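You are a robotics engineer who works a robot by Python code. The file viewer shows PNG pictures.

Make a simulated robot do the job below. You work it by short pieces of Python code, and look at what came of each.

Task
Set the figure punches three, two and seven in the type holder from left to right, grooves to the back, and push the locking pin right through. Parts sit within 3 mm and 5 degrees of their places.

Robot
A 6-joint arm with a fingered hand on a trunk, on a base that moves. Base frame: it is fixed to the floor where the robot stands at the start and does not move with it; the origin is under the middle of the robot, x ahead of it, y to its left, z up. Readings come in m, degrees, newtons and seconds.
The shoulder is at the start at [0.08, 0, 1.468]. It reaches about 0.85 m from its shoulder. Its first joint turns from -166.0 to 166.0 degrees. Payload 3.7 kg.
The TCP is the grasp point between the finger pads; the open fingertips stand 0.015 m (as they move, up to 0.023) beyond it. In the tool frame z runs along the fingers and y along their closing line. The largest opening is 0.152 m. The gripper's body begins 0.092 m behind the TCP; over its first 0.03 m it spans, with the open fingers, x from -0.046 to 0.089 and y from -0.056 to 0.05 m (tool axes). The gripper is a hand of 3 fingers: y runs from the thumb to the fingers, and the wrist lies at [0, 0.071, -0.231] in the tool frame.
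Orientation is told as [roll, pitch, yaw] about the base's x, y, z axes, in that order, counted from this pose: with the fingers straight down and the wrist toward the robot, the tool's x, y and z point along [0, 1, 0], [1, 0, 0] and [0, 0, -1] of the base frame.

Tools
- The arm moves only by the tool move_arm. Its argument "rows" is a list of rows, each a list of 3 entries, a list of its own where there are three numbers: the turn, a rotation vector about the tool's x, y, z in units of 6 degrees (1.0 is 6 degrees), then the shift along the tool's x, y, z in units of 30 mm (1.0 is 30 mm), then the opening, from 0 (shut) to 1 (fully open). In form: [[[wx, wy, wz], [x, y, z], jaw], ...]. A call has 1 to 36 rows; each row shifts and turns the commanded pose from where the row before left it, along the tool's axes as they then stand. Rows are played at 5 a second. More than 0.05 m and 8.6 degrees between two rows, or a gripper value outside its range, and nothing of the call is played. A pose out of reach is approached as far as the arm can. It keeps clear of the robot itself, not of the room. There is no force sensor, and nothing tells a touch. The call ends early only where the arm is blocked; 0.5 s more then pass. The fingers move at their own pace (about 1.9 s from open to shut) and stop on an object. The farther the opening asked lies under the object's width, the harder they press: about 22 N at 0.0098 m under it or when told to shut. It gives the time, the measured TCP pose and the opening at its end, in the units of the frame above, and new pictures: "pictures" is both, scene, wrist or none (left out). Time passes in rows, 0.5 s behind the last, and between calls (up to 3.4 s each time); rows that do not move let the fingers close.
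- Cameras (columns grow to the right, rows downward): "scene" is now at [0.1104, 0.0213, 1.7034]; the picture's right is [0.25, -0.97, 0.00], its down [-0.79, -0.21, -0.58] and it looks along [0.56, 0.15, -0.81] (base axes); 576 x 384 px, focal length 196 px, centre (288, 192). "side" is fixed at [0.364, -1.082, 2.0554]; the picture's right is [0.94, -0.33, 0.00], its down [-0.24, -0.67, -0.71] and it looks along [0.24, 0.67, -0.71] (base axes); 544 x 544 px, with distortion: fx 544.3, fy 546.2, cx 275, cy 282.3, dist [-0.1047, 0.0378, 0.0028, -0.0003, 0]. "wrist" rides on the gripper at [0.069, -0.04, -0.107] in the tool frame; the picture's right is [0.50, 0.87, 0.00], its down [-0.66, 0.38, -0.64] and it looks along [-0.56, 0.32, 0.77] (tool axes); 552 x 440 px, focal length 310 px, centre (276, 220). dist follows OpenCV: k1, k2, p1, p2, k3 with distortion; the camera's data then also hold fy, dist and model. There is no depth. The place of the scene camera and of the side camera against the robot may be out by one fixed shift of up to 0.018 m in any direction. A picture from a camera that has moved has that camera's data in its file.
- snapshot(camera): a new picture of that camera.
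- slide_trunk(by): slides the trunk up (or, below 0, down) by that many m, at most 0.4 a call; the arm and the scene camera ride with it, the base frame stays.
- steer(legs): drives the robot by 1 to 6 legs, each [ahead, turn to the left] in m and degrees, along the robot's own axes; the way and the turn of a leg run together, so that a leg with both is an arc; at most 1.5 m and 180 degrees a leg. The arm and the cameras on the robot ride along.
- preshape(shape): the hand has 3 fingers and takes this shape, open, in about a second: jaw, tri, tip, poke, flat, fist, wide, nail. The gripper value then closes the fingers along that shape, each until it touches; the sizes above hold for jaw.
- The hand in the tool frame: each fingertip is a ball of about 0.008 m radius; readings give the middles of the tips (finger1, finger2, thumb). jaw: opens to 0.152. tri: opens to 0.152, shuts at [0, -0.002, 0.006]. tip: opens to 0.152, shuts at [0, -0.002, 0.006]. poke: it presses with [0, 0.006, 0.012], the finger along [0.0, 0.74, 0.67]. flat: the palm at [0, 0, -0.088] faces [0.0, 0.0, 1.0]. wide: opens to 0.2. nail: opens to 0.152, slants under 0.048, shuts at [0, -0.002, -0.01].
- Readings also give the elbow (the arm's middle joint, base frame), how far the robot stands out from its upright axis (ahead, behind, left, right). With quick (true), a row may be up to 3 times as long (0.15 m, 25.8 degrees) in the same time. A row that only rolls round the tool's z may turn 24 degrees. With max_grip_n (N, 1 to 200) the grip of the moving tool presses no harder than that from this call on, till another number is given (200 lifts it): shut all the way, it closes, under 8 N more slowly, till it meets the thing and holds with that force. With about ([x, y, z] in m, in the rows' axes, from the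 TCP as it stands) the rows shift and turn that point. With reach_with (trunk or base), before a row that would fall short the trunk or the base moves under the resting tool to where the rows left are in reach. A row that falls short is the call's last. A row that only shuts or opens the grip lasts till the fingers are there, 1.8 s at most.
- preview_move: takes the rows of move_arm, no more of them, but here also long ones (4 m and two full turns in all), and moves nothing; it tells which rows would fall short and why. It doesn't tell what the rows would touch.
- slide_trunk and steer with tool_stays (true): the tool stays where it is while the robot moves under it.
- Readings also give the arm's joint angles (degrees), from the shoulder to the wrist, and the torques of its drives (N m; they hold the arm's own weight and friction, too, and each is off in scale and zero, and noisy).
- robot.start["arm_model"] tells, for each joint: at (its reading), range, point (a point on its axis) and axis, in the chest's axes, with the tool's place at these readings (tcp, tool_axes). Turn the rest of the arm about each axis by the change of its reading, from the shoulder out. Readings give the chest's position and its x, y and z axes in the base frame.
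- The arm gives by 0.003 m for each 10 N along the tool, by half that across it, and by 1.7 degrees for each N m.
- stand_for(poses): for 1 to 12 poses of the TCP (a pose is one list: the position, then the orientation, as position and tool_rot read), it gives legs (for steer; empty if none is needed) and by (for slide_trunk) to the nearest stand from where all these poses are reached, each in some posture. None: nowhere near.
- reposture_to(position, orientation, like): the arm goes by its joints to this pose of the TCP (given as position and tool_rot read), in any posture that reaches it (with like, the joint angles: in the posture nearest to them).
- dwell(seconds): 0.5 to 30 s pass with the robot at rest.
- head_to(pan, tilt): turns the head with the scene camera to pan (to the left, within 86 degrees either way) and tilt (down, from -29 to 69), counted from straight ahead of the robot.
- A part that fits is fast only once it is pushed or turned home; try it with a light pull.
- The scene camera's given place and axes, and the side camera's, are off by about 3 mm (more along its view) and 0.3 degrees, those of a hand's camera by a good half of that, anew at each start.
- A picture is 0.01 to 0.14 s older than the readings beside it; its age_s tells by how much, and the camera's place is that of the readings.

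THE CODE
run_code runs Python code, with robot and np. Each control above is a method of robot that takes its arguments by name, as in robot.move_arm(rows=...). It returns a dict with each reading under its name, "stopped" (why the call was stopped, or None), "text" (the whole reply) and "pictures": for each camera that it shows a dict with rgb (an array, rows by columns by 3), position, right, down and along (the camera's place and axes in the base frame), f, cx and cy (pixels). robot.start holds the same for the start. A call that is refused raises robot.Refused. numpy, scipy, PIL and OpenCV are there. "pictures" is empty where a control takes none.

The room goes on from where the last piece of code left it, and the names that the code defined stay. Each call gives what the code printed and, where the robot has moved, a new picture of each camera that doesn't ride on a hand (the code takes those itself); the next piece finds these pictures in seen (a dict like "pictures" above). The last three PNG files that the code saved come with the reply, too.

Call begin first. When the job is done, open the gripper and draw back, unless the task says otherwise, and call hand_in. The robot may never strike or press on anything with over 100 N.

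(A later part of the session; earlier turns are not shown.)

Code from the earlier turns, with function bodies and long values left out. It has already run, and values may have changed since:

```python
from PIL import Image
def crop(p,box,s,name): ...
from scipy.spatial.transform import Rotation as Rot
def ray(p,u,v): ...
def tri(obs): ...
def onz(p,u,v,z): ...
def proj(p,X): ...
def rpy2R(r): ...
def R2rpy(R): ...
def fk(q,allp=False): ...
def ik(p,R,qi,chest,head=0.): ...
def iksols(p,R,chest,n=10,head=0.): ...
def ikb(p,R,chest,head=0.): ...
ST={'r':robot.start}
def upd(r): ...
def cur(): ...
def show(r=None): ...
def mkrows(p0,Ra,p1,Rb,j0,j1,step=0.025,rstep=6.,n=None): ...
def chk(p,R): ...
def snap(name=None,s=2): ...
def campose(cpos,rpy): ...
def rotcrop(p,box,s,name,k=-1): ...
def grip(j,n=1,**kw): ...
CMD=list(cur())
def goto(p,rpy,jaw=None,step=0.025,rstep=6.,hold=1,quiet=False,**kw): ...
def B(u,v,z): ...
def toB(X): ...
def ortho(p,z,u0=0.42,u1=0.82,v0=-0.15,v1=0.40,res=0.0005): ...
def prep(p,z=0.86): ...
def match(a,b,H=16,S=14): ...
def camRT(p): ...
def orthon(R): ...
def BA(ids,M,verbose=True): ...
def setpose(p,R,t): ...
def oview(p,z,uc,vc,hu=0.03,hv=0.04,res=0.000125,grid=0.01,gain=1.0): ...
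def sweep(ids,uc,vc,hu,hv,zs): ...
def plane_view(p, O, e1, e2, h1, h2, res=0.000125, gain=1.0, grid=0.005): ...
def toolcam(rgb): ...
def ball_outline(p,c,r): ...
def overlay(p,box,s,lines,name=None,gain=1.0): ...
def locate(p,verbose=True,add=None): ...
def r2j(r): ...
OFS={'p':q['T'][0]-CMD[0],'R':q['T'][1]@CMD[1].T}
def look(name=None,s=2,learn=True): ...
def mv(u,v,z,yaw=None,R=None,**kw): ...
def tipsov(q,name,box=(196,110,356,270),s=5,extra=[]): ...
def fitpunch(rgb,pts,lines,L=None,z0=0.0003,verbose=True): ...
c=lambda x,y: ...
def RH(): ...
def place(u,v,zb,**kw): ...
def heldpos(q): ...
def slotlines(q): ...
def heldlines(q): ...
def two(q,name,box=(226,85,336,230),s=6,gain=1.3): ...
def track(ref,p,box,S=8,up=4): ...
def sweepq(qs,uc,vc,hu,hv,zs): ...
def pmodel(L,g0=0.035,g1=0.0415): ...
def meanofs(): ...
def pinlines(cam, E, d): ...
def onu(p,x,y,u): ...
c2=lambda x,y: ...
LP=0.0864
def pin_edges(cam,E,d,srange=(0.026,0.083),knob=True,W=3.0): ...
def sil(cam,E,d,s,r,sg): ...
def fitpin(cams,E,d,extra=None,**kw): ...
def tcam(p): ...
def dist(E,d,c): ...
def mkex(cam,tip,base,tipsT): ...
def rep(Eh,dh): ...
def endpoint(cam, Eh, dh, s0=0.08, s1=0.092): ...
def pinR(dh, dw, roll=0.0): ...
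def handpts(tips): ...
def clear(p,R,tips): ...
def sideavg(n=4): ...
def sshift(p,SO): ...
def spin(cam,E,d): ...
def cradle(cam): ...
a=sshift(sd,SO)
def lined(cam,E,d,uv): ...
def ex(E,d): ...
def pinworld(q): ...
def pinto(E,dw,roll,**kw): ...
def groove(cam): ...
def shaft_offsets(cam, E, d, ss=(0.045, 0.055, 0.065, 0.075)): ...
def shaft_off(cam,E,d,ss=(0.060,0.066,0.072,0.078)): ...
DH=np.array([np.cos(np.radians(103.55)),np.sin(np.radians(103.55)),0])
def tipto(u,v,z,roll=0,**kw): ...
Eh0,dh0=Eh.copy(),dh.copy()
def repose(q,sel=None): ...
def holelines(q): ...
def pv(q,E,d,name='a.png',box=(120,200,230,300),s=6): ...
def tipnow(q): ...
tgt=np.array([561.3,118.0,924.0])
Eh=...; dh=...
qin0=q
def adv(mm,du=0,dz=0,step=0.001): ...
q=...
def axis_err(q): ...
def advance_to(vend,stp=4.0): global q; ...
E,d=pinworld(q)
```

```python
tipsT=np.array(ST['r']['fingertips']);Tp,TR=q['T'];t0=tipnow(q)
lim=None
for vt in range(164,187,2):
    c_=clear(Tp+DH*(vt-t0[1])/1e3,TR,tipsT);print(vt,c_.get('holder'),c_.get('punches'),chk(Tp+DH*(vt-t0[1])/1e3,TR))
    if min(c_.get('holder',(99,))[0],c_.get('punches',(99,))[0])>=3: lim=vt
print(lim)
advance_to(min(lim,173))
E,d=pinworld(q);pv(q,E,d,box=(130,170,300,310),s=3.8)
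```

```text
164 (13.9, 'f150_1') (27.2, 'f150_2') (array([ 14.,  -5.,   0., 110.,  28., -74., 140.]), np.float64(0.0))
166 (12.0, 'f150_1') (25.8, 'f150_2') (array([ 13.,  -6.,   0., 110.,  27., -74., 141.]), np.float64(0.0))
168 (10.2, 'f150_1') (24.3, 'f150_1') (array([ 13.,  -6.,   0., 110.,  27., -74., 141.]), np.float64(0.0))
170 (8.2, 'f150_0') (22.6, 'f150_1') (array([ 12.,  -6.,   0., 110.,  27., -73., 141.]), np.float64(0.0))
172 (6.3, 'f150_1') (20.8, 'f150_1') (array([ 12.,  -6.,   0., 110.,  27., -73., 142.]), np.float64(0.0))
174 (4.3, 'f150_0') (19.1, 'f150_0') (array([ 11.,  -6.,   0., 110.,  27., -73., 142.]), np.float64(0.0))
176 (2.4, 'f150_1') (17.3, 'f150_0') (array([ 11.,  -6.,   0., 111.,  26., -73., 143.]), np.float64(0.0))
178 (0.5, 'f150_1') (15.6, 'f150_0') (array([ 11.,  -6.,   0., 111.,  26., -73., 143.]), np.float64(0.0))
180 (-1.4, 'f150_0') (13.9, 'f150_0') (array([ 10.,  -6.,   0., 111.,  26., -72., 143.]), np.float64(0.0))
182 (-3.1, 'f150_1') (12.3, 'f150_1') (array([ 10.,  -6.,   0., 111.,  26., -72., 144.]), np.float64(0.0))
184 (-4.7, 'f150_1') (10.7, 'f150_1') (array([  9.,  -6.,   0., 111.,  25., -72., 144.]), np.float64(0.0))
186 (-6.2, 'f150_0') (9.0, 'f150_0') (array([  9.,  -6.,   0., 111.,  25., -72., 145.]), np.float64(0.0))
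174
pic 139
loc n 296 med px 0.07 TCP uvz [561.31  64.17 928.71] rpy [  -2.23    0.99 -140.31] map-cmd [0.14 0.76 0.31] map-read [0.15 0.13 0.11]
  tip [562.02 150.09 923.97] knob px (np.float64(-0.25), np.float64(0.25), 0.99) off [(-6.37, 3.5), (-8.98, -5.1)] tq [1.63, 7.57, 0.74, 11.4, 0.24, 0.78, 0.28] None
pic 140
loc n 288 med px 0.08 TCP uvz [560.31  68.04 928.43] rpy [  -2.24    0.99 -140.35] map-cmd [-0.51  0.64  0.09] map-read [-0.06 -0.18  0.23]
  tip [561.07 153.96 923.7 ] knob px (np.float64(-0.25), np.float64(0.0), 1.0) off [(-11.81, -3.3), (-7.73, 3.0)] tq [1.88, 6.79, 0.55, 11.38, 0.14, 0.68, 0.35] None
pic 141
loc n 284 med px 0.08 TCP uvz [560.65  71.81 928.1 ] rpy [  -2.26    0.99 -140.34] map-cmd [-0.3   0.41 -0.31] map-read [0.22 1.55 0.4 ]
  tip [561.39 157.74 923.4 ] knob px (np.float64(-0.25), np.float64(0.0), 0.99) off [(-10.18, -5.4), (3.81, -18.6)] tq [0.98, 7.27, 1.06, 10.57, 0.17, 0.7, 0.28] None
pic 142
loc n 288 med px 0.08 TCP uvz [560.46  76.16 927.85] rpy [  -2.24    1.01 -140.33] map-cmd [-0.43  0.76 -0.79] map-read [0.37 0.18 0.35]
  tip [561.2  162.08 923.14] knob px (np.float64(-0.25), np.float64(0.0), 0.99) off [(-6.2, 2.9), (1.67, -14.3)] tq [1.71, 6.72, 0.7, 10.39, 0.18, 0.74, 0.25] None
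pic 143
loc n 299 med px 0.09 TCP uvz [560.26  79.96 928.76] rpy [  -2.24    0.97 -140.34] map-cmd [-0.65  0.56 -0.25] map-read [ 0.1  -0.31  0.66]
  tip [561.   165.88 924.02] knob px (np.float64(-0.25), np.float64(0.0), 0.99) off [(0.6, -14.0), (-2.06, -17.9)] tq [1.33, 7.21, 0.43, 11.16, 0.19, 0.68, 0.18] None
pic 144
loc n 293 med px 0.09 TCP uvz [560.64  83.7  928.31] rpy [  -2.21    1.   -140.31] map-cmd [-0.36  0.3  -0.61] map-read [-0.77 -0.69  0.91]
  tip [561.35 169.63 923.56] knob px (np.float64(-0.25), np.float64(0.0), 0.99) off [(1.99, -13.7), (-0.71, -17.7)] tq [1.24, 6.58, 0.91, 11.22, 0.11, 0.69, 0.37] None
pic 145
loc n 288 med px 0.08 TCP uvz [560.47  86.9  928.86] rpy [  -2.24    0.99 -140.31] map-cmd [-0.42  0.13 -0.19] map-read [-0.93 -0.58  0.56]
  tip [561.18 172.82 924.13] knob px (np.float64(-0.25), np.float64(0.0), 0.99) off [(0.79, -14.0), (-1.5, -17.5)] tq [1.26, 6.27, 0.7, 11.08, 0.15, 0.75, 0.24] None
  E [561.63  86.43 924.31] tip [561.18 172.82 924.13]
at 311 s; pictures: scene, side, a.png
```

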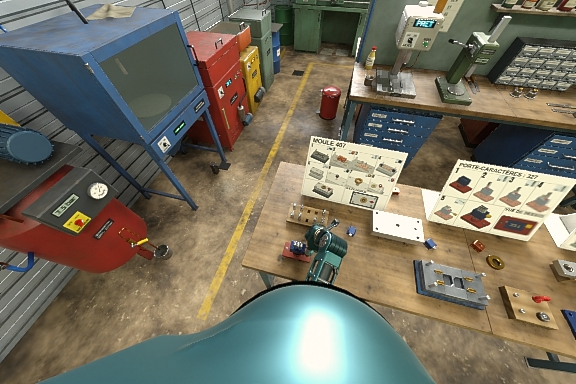

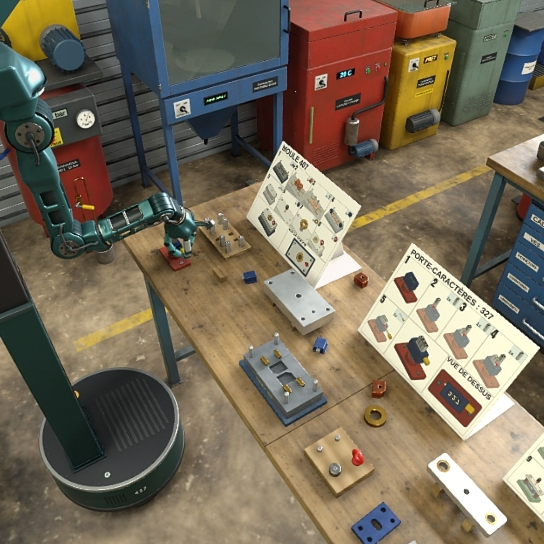

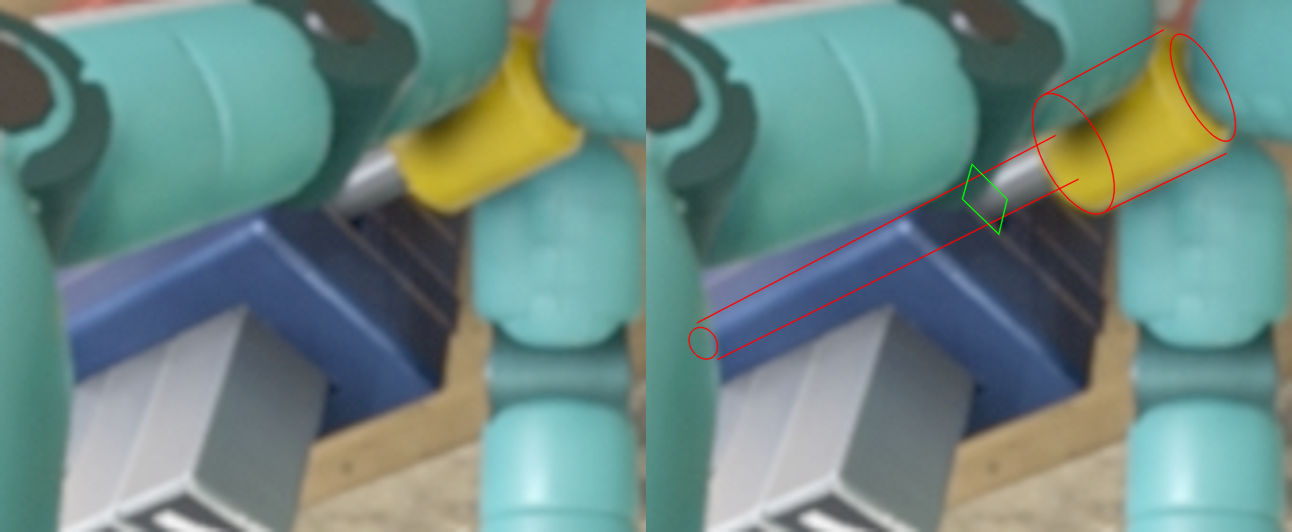

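```python
grip(r2j(0.0205),4);q=look(learn=False);i0=overlay(q,(150,140,330,300),3.5,pinlines(q,E,d),gain=1.3)
goto(CMD[0]-DH*0.04,CMD[1],step=0.004,hold=1)
OFS['p']=B(-0.0003,0.0006,-0.0001);OFS['R']=Rot.from_euler('z',0.2,degrees=True).as_matrix()
YS=223.55
grip(r2j(0.060),6);grip(r2j(0.060),3)
mv(561.8,50,930,yaw=YS,hold=2);q=look('b.png',learn=False)
i1=overlay(q,(150,140,330,300),3.5,pinlines(q,E,d),gain=1.3);Image.fromarray(np.hstack([i0,i1])).save('a.png')
tipsT=np.array(ST['r']['fingertips']);print(tipsT)
for vv in (90,120,140,153): print(vv,clear(B(0.561,vv/1e3,0.930),rpy2R([0,0,YS]),tipsT),chk(B(0.561,vv/1e3,0.930),rpy2R([0,0,YS])))
```

```text
open 0.0255 tips [[0.0177, 0.0098, 0.0054], [-0.0179, 0.0102, 0.0062], [0.0009, -0.0211, 0.0062]] p [0.5278, 0.2107, 0.9283] [-2.3, 1.0, -140.3] None
pic 146
loc n 263 med px 0.09 TCP uvz [560.51  86.9  928.88] rpy [  -2.23    1.02 -140.35] map-cmd [-0.38  0.13 -0.18] map-read [-1.01 -0.65  0.58]
t 314.9 p [0.5352, 0.1719, 0.9287] open 0.0255 q [20.0, -3.7, 0.0, 108.6, 30.7, -77.2, 134.9] err mm [-1.5  1.  -0.4] deg [ 0.05  0.15 -0.12] 
open 0.1019 tips [[0.0516, 0.0297, 0.0063], [-0.0519, 0.0298, 0.0062], [0.0005, -0.0599, 0.0065]] p [0.5351, 0.1723, 0.9288] [-2.3, 1.0, -140.3] None
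open 0.1019 tips [[0.0516, 0.0297, 0.0063], [-0.0519, 0.0298, 0.0062], [0.0005, -0.0599, 0.0065]] p [0.5351, 0.1723, 0.9288] [-2.3, 1.0, -140.3] None
t 318.7 p [0.536, 0.1747, 0.9317] open 0.1019 q [18.1, -3.8, 0.0, 109.4, 29.2, -78.1, 132.7] err mm [-0.9  1.1  1.6] deg [-0.21 -0.06 -0.05] 
pic 147
loc n 241 med px 0.08 TCP uvz [561.57  49.98 931.08] rpy [   0.17   -0.12 -136.69] map-cmd [-0.53  0.58  0.98] map-read [ 0.09 -0.65 -0.62]
[[ 0.0516  0.0297  0.0063]
 [-0.0519  0.0298  0.0062]
 [ 0.0005 -0.0599  0.0065]]
90 {'holder': (16.8, 'f150_0'), 'punches': (28.7, 'f150_0')} (array([ 10.,  -5.,   0., 111.,  26., -74., 140.]), np.float64(0.0))
120 {'holder': (16.8, 'f150_0'), 'punches': (26.6, 'f150_0')} (array([  3.,  -6.,   0., 111.,  22., -72., 146.]), np.float64(0.0))
140 {'holder': (16.8, 'f150_0'), 'punches': (26.6, 'f150_0')} (array([ -1.,  -6.,   0., 111.,  20., -70., 150.]), np.float64(0.0))
153 {'holder': (16.2, 'f30_0'), 'punches': (29.0, 'f30_0'), 'base': (38.7, 'f30_0')} (array([ -4.,  -6.,   0., 111.,  18., -69., 153.]), np.float64(0.0))
at 319 s; pictures: scene, side, b.png, a.png
```

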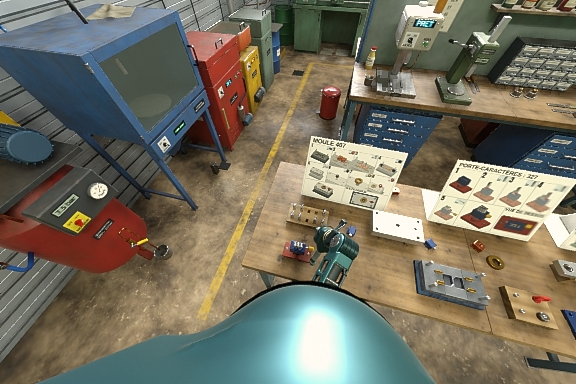

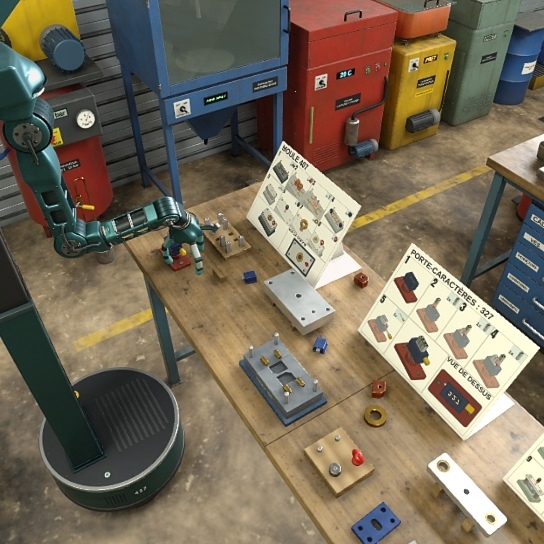

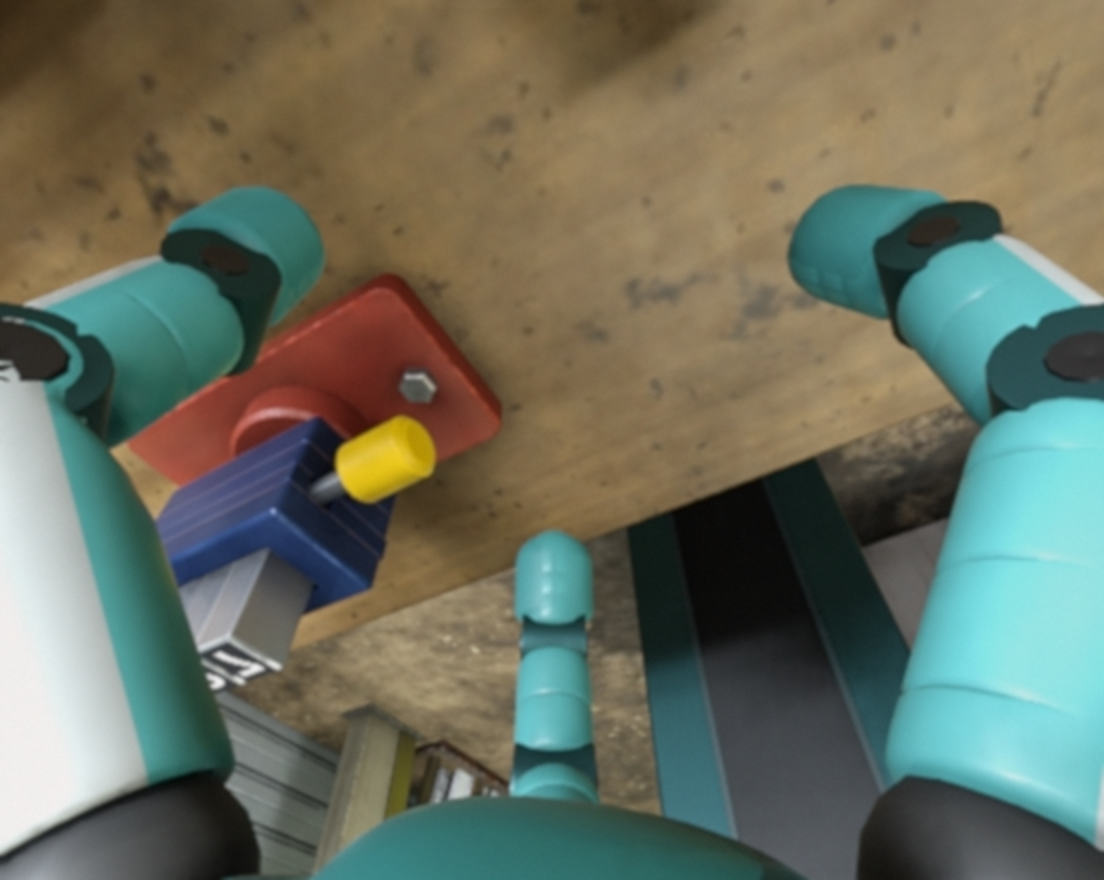

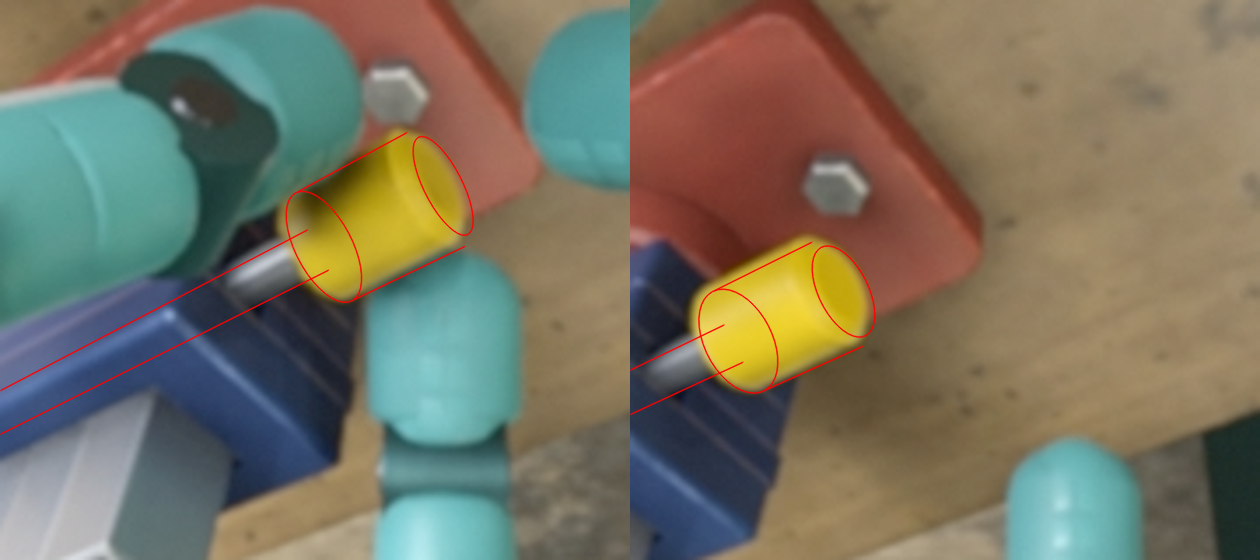

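```python
mv(561.0,134,930,yaw=YS,step=0.008,hold=2);q=look(learn=False)
ims=[oview(q,0.9237,0.561,0.105,0.018,0.035,res=0.00012,grid=0.005,gain=1.2)]
for vv in (141,146,149.5):
    mv(561.0,vv,930,yaw=YS,step=0.0012,hold=2,quiet=True);q=look(learn=False);print('  ',ST['r']['fingertips'][0],ST['r']['joint torques'],ST['r']['stopped'])
    ims.append(oview(q,0.9237,0.561,0.105,0.018,0.035,res=0.00012,grid=0.005,gain=1.2))
    if toB(q['T'][0]-CMD[0])[1]<-0.0015: print('block');break
while len(ims)<4: ims.append(ims[0]*0)
Image.fromarray(np.vstack([np.hstack(ims[:2]),np.hstack(ims[2:])])).save('a.png');crop(q,(0,0,552,440),2,'b.png')
```

```text
t 321.4 p [0.518, 0.2552, 0.9302] open 0.1019 q [0.3, -6.0, 0.0, 111.5, 20.0, -70.8, 148.8] err mm [ 0.6 -0.1  0.1] deg [-0.14  0.   -0.05] 
pic 148
loc n 235 med px 0.08 TCP uvz [561.72 133.04 930.21] rpy [   0.15   -0.15 -136.74] map-cmd [ 0.42 -0.36  0.11] map-read [-0.18 -0.08  0.01]
pic 149
loc n 274 med px 0.08 TCP uvz [560.53 140.5  930.99] rpy [   0.09   -0.12 -136.72] map-cmd [-0.77  0.1   0.89] map-read [0.3  0.33 1.29]
   [0.0516, 0.0297, 0.0063] [1.22, 6.16, 1.09, 10.49, 0.06, 0.75, 0.24] None
pic 150
loc n 262 med px 0.09 TCP uvz [561.96 145.18 929.73] rpy [   0.11   -0.11 -136.73] map-cmd [ 0.66 -0.22 -0.37] map-read [ 0.8  -1.75  2.13]
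   [0.0535, 0.0297, 0.0062] [0.85, 6.32, 0.81, 11.21, -0.02, 0.73, 0.21] None
pic 151
loc n 250 med px 0.08 TCP uvz [560.83 149.09 930.57] rpy [   0.15   -0.06 -136.75] map-cmd [-0.47  0.19  0.47] map-read [0.02 0.13 1.37]
   [0.0535, 0.0297, 0.0062] [1.13, 6.47, 0.61, 11.03, -0.02, 0.73, 0.23] None
at 326 s; pictures: scene, side, a.png, b.png
```

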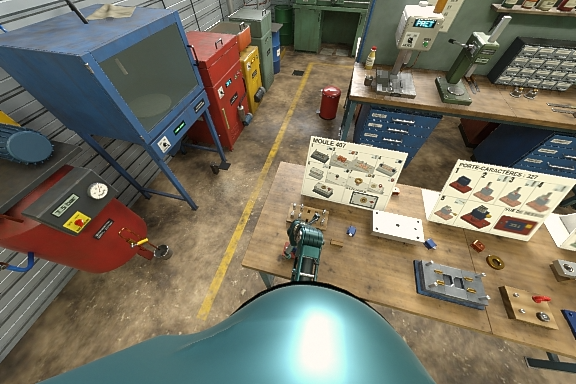

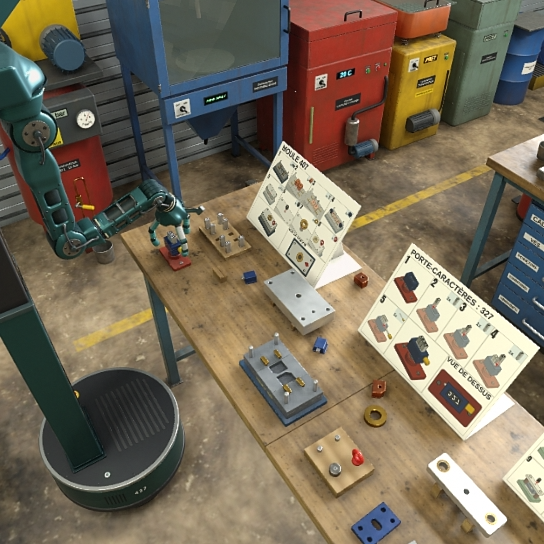

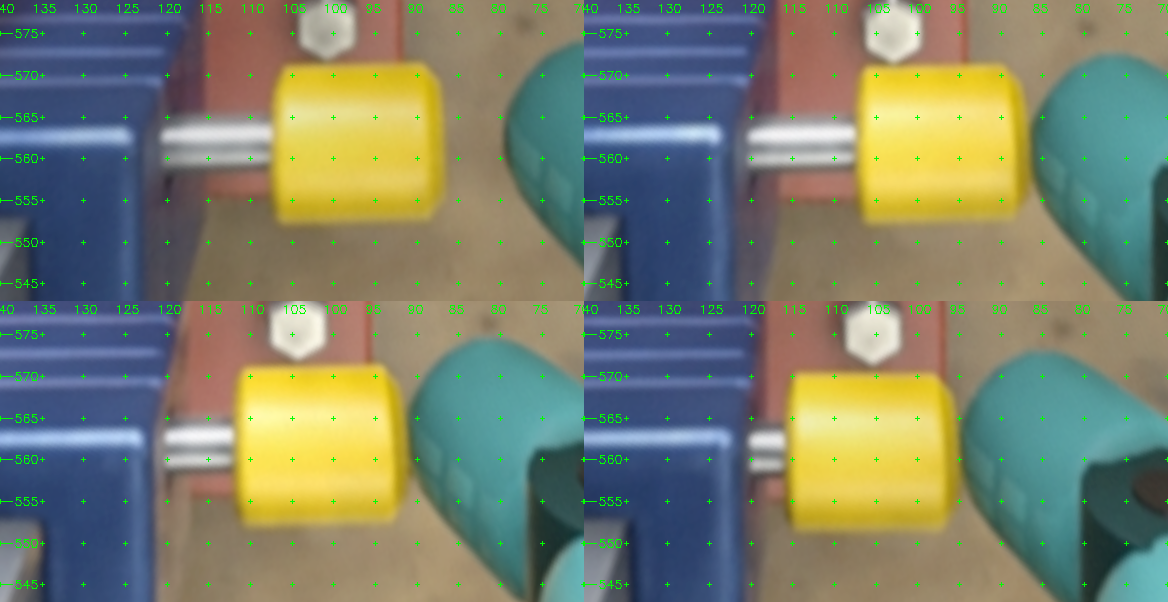

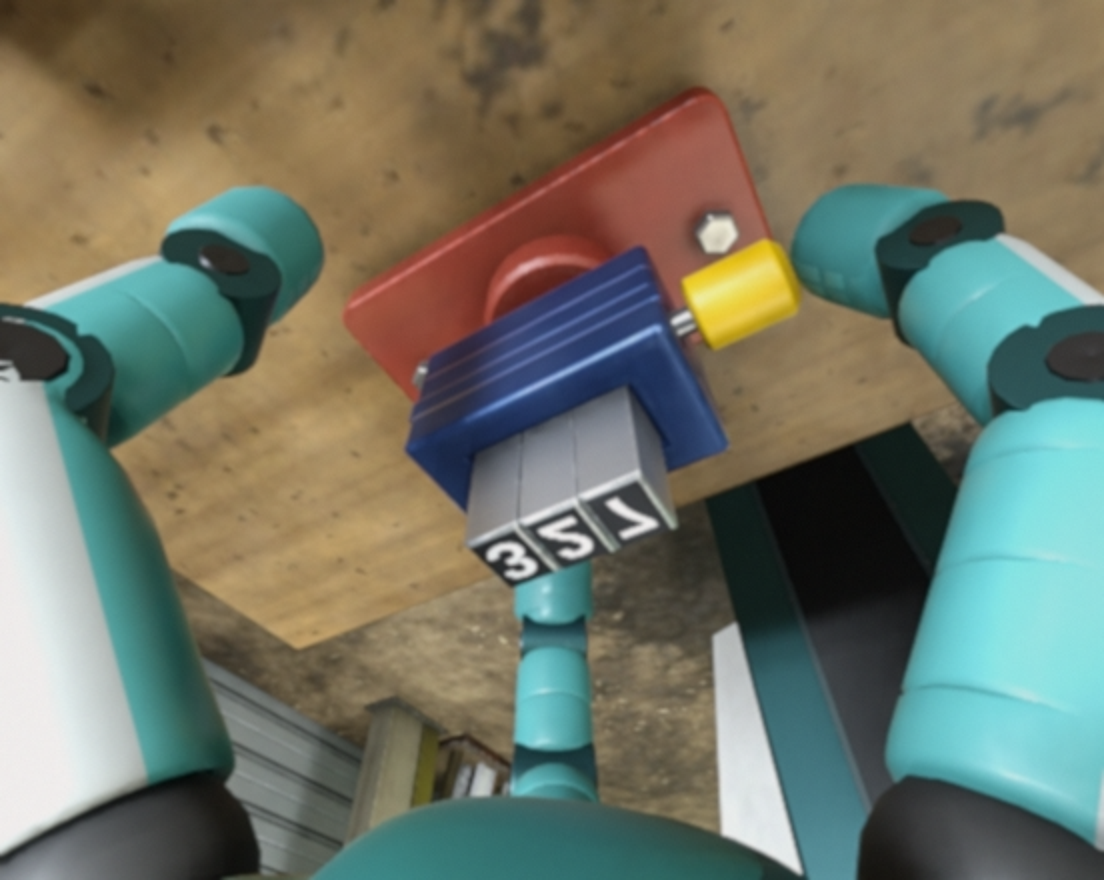

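```python
mv(561.0,152,930,yaw=YS,step=0.001,hold=2)
q=look(learn=False)
print(toB(q['T'][:3,3]) if np.ndim(q['T'])==2 else q['T'])
from PIL import Image
a=oview(q,0.9237,0.561,0.105,0.018,0.035,res=0.00012,grid=0.005)
Image.fromarray(a).save('a.png')
Image.fromarray(q['rgb']).resize((1104,880)).save('b.png')
```

```text
t 326.9 p [0.5147, 0.273, 0.9294] open 0.102 q [-3.4, -5.9, 0.0, 111.4, 17.9, -69.6, 152.5] err mm [ 1.4  0.1 -0.7] deg [-0.14  0.   -0.05] 
pic 152
loc n 229 med px 0.08 TCP uvz [561.55 150.33 930.5 ] rpy [   0.11   -0.07 -136.74] map-cmd [ 0.25 -1.07  0.4 ] map-read [-1.11 -0.88  1.1 ]
Traceback (most recent call last):
  File "code95", line 3, in <module>
    print(toB(q['T'][:3,3]) if np.ndim(q['T'])==2 else q['T'])
                               ~~~~~~~^^^^^^^^
ValueError: setting an array element with a sequence. The requested array has an inhomogeneous shape after 2 dimensions. The detected shape was (2, 3) + inhomogeneous part.
at 327 s; pictures: scene, side
```

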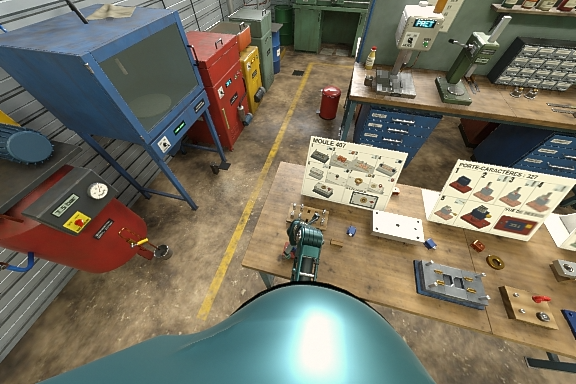

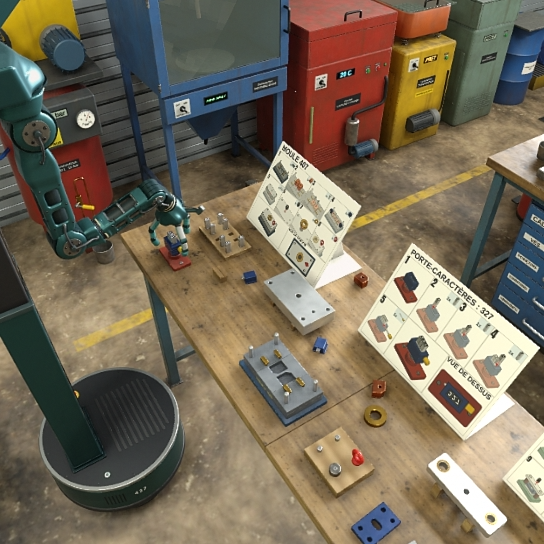

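```python
from PIL import Image
a=oview(q,0.9237,0.561,0.105,0.018,0.035,res=0.00012,grid=0.005)
Image.fromarray(a).save('a.png')
Image.fromarray(q['rgb']).resize((1104,880)).save('b.png')
```

```text
at 327 s; pictures: a.png, b.png
```

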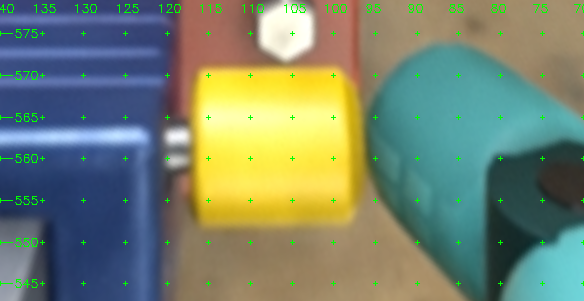

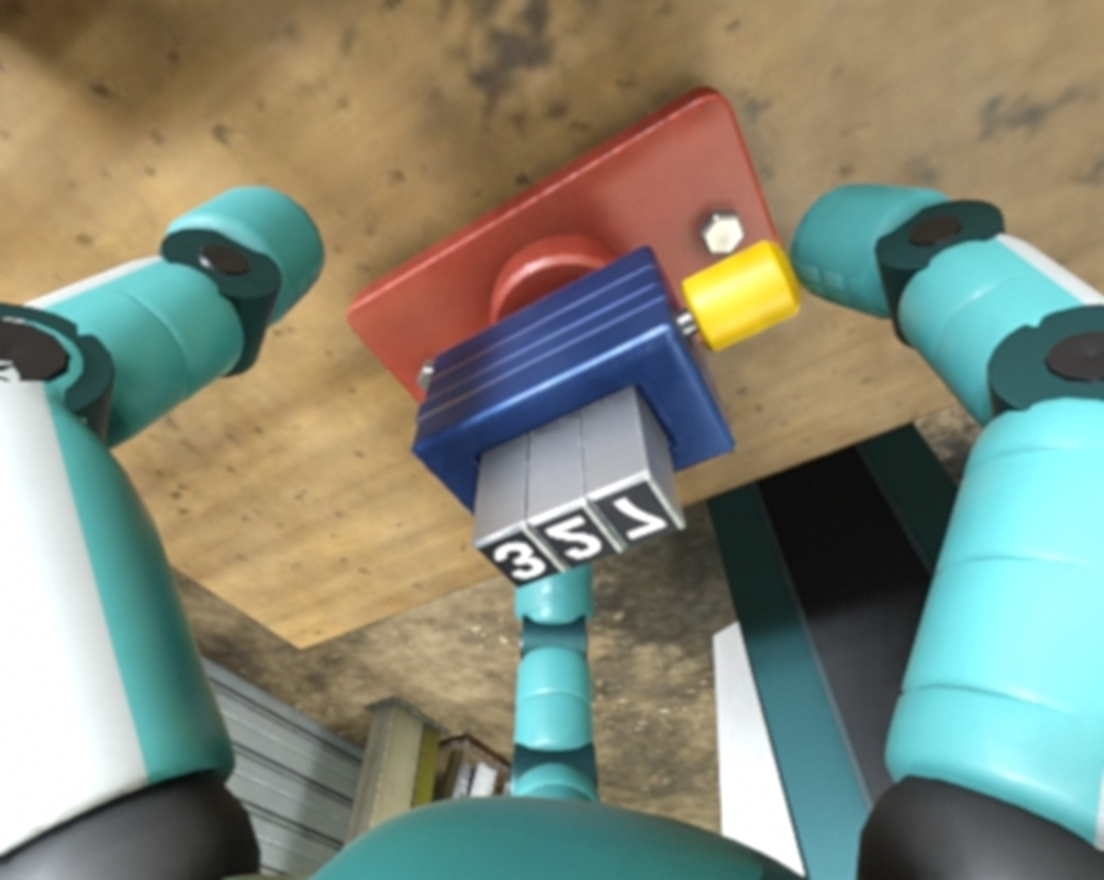

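```python
mv(561.0,154.3,930,yaw=YS,step=0.001,hold=2)
q=look(learn=False)
a=oview(q,0.9237,0.561,0.105,0.018,0.035,res=0.00012,grid=0.005)
Image.fromarray(a).save('a.png')
Image.fromarray(q['rgb']).resize((1104,880)).save('b.png')
```

```text
t 328.0 p [0.5126, 0.2757, 0.9305] open 0.102 q [-4.1, -6.1, 0.0, 111.5, 17.4, -69.4, 153.1] err mm [-0.2  0.6  0.4] deg [-0.14  0.   -0.05] 
pic 153
loc n 235 med px 0.07 TCP uvz [560.72 153.45 930.37] rpy [   0.12   -0.09 -136.73] map-cmd [-0.58 -0.25  0.27] map-read [-0.49 -0.85 -0.13]
at 328 s; pictures: scene, side, a.png, b.png
```

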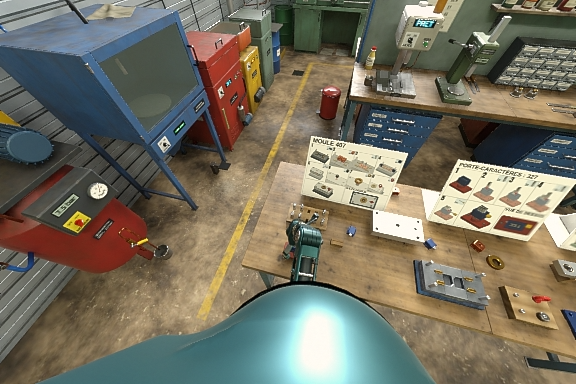

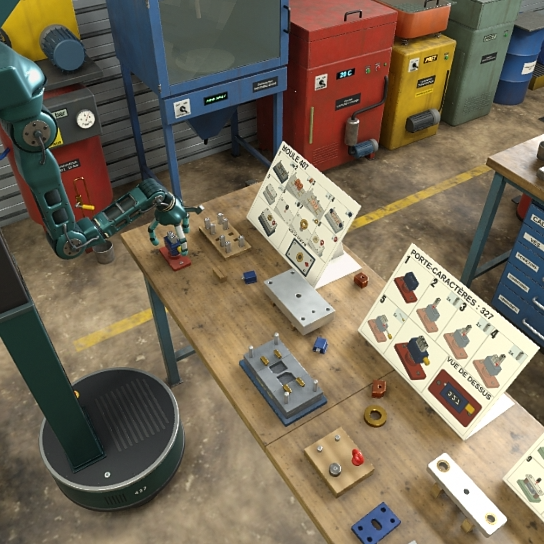

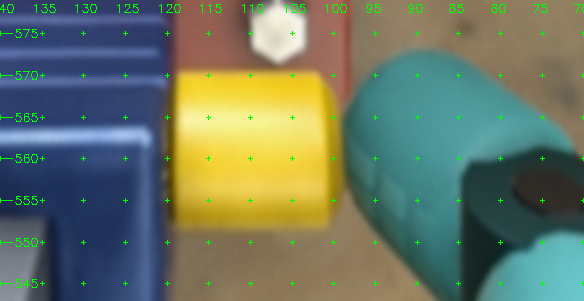

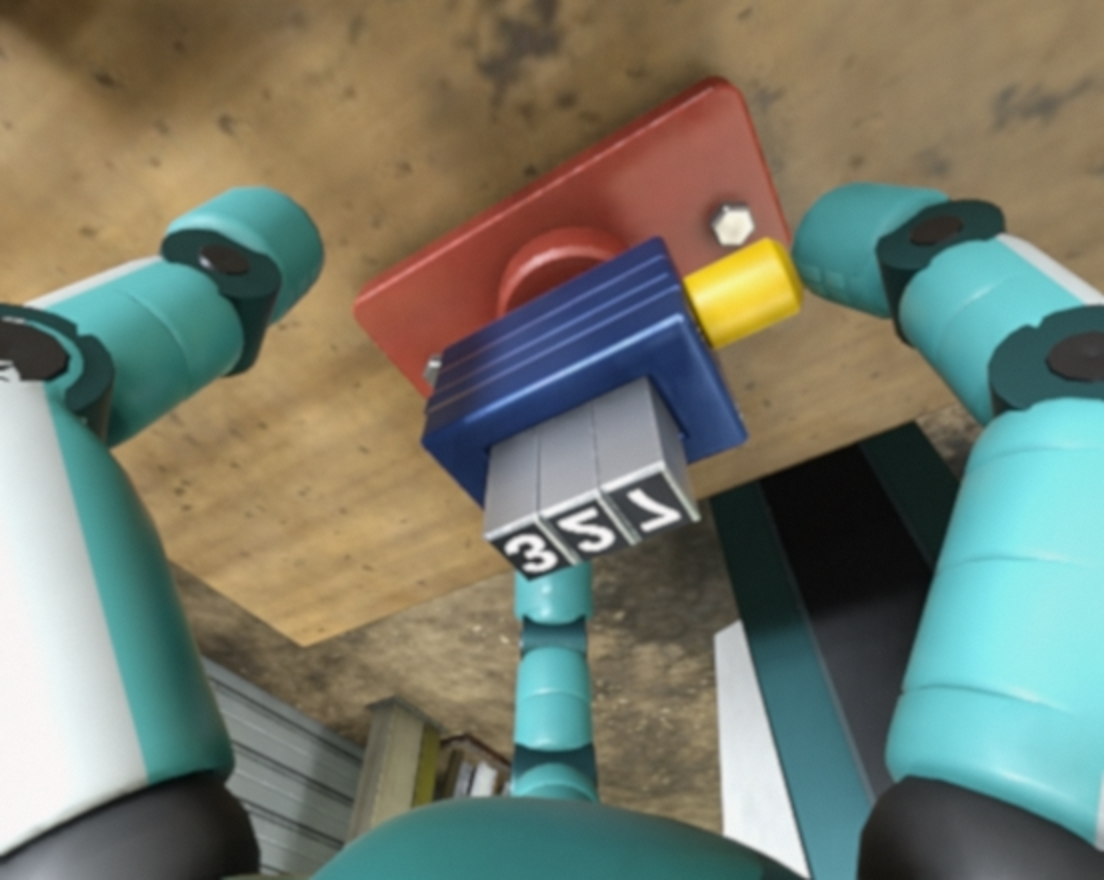

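```python
mv(561.0,155.6,930,yaw=YS,step=0.001,hold=2)
q=look(learn=False)
a2=oview(q,0.9237,0.561,0.105,0.018,0.035,res=0.00012,grid=0.005)
Image.fromarray(np.vstack([a,a2])).save('a.png')
Image.fromarray(q['rgb']).resize((1104,880)).save('b.png')
```

```text
t 329.3 p [0.5135, 0.2766, 0.9312] open 0.1037 q [-4.4, -5.9, 0.0, 111.4, 17.3, -69.3, 153.4] err mm [1.  0.2 1.1] deg [-0.14  0.   -0.15] 
pic 154
loc n 224 med px 0.07 TCP uvz [561.41 154.32 930.32] rpy [   0.12   -0.07 -136.76] map-cmd [ 0.11 -0.68  0.22] map-read [-0.88 -0.66 -0.88]
at 329 s; pictures: scene, side, a.png, b.png
```

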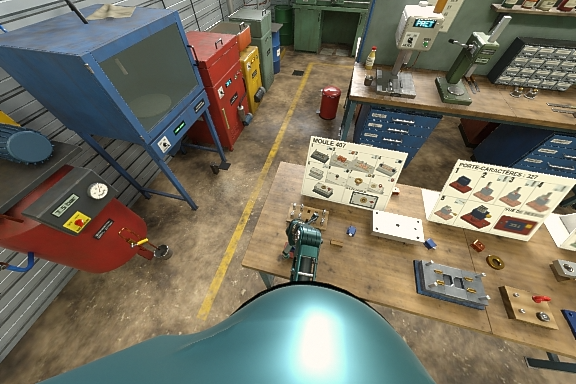

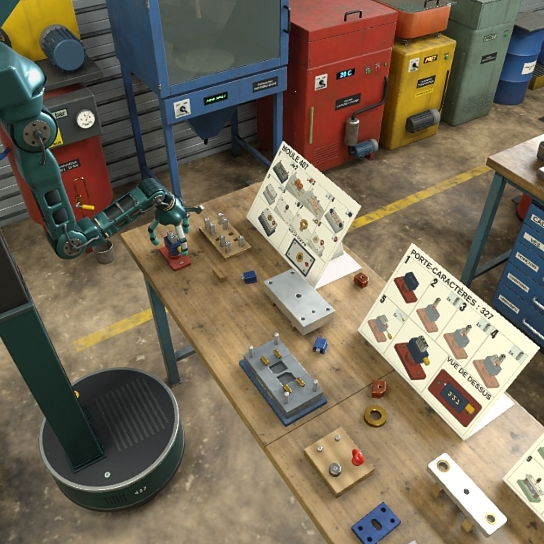

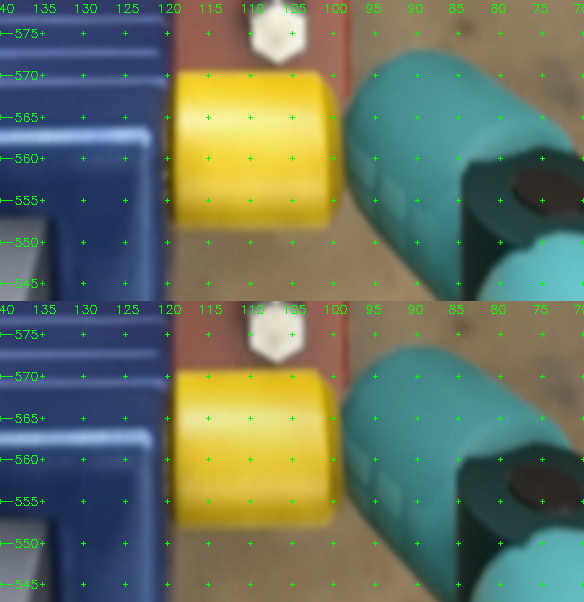

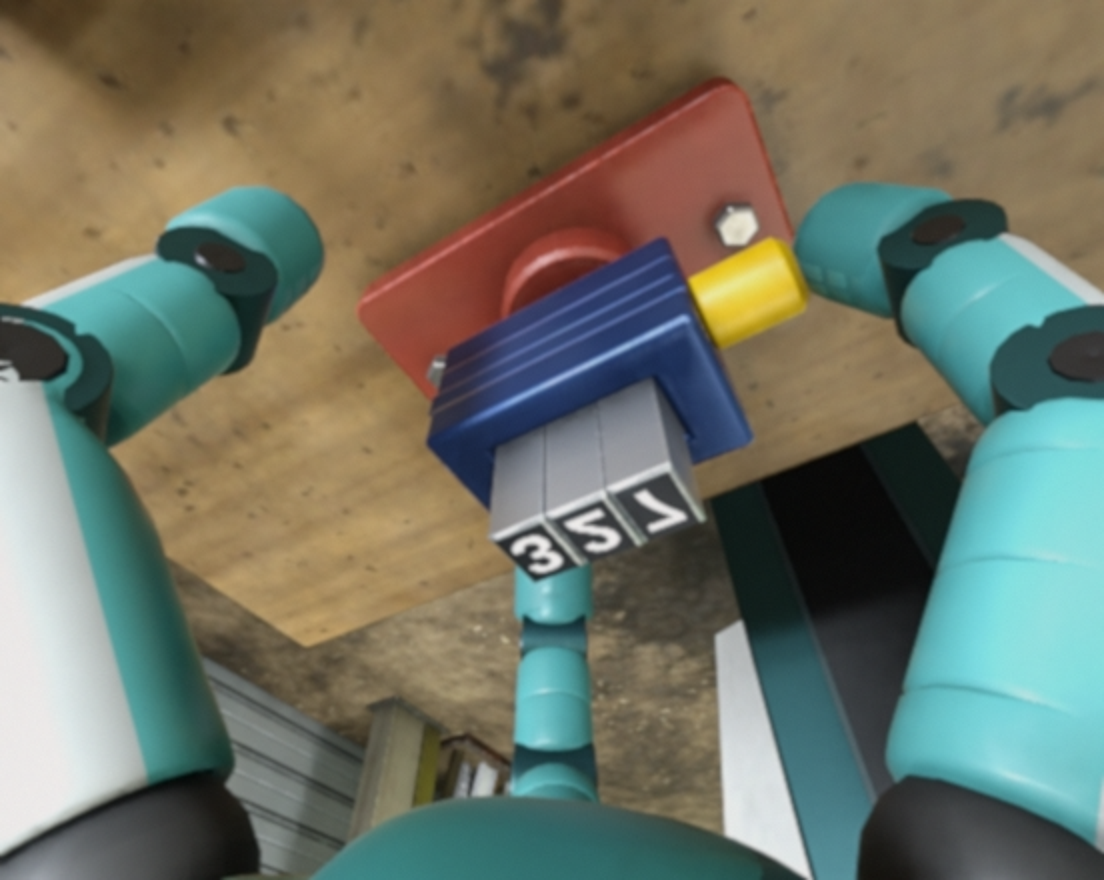

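```python
mv(561.0,146,930,yaw=YS,step=0.003,hold=1)
mv(561.0,146,1005,yaw=YS,step=0.01,hold=1)
mv(545,190,1005,yaw=YS,jaw=1.0,hold=3)
q=look(learn=False)
a=oview(q,0.9237,0.556,0.147,0.035,0.06,res=0.00014,grid=0.01)
Image.fromarray(a).save('a.png')
Image.fromarray(q['rgb']).resize((1104,880)).save('b.png')
```

```text
t 330.6 p [0.513, 0.267, 0.9304] open 0.1032 q [-2.3, -6.1, 0.0, 111.6, 18.6, -69.9, 151.3] err mm [-1.7 -0.   0.3] deg [-0.14  0.   -0.05] 
t 332.7 p [0.5147, 0.2697, 1.0053] open 0.1032 q [-2.4, -2.5, 0.0, 124.9, 17.3, -86.0, 156.8] err mm [0.  2.7 0.2] deg [-0.14  0.   -0.15] 
t 333.8 p [0.4884, 0.3067, 1.0055] open 0.1517 q [-12.7, -4.3, 0.0, 126.9, 11.1, -84.0, 165.2] err mm [-0.9  0.3  0.4] deg [-0.14  0.   -0.15] 
pic 155
loc n 299 med px 0.05 TCP uvz [ 543.82  188.6  1005.38] rpy [   0.1    -0.11 -136.74] map-cmd [-1.48 -0.8   0.28] map-read [-0.72 -1.33 -0.12]
at 334 s; pictures: scene, side, a.png, b.png
```

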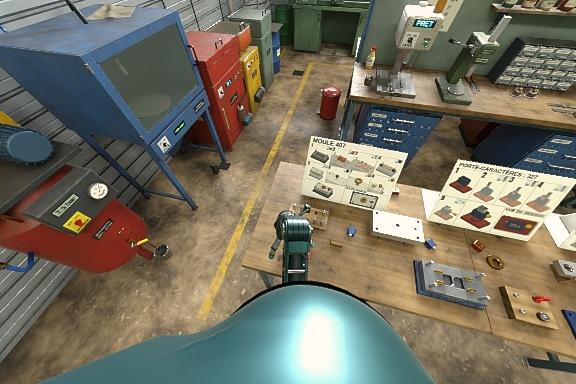

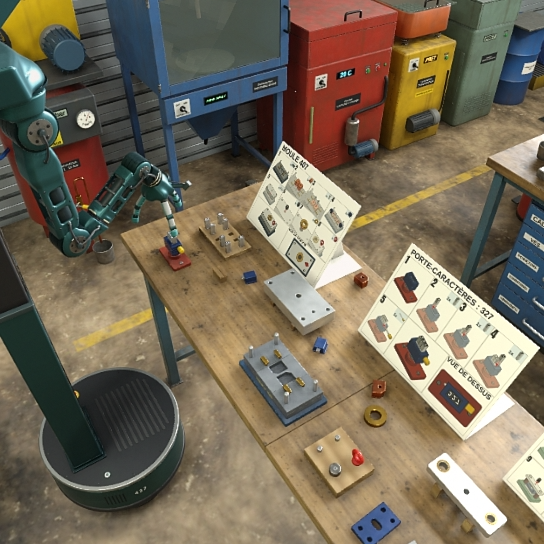

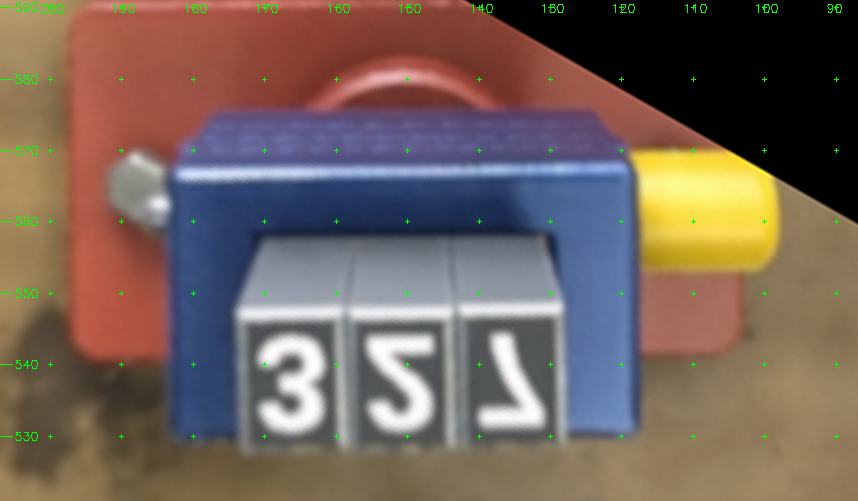

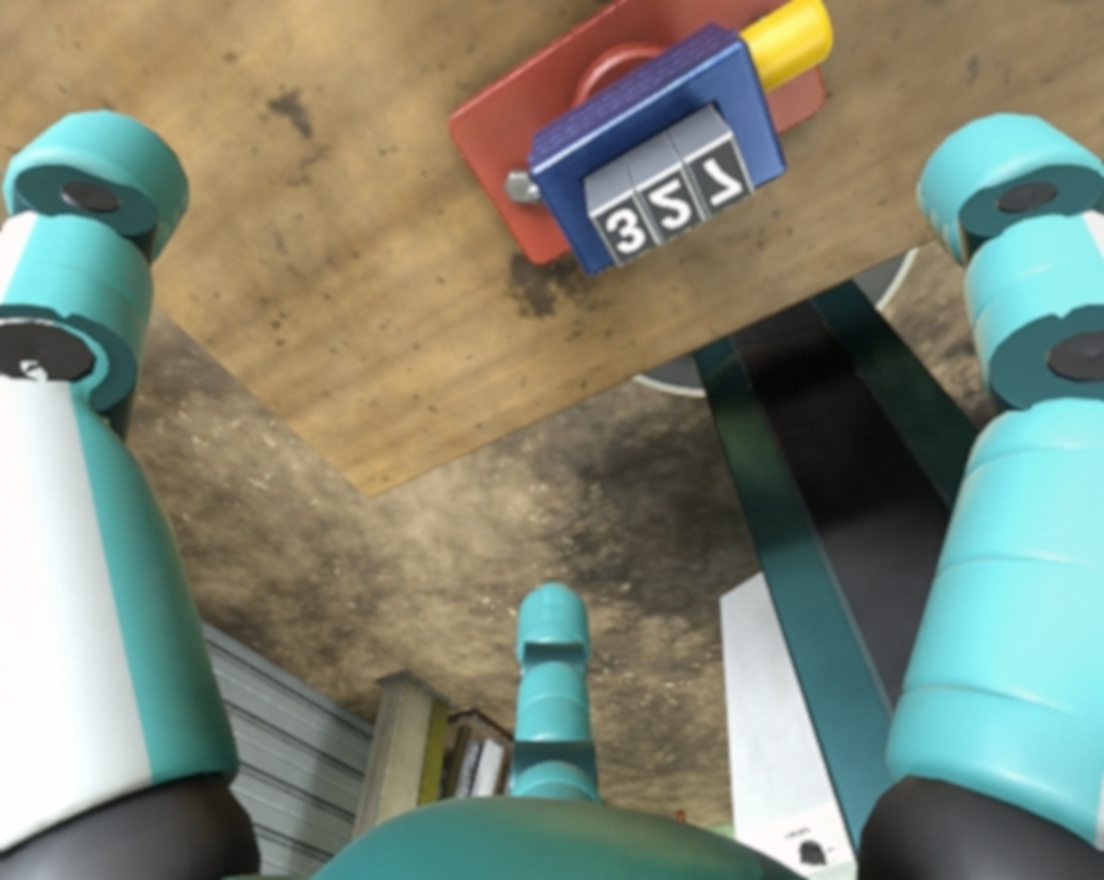

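```python
mv(575,195,1020,yaw=200,hold=2)
q1=look(learn=False)
a=oview(q1,0.9237,0.556,0.147,0.035,0.06,res=0.00014,grid=0.01)
Image.fromarray(a).save('a.png')
mv(690,170,1080,yaw=193,hold=2)
q2=look(learn=False)
Image.fromarray(q2['rgb']).resize((1104,880)).save('b.png')
```

```text
t 334.5 p [0.498, 0.3093, 1.0101] open 0.1517 q [-14.0, -2.5, 0.0, 126.2, 5.9, -84.2, 172.4] err mm [-19.4  -8.6 -10. ] deg [-0.09  0.18 16.4 ] 
pic 156
loc n 298 med px 0.06 TCP uvz [ 554.27  189.65 1010.31] rpy [   0.05   -0.16 -143.72] map-cmd [-21.03  -4.75  -9.79] map-read [-0.22 -0.66  0.21]
t 335.2 p [0.5176, 0.3147, 1.0199] open 0.1517 q [-13.2, 1.5, 0.0, 124.0, 5.9, -86.0, 172.5] err mm [-117.5   -4.5  -60.2] deg [-0.04  0.09 22.7 ] 
pic 157
loc n 325 med px 0.05 TCP uvz [ 574.97  189.99 1019.87] rpy [   0.05   -0.18 -144.47] map-cmd [-115.33   20.59  -60.23] map-read [ 0.18 -1.21 -0.03]
at 335 s; pictures: scene, side, a.png, b.png
```

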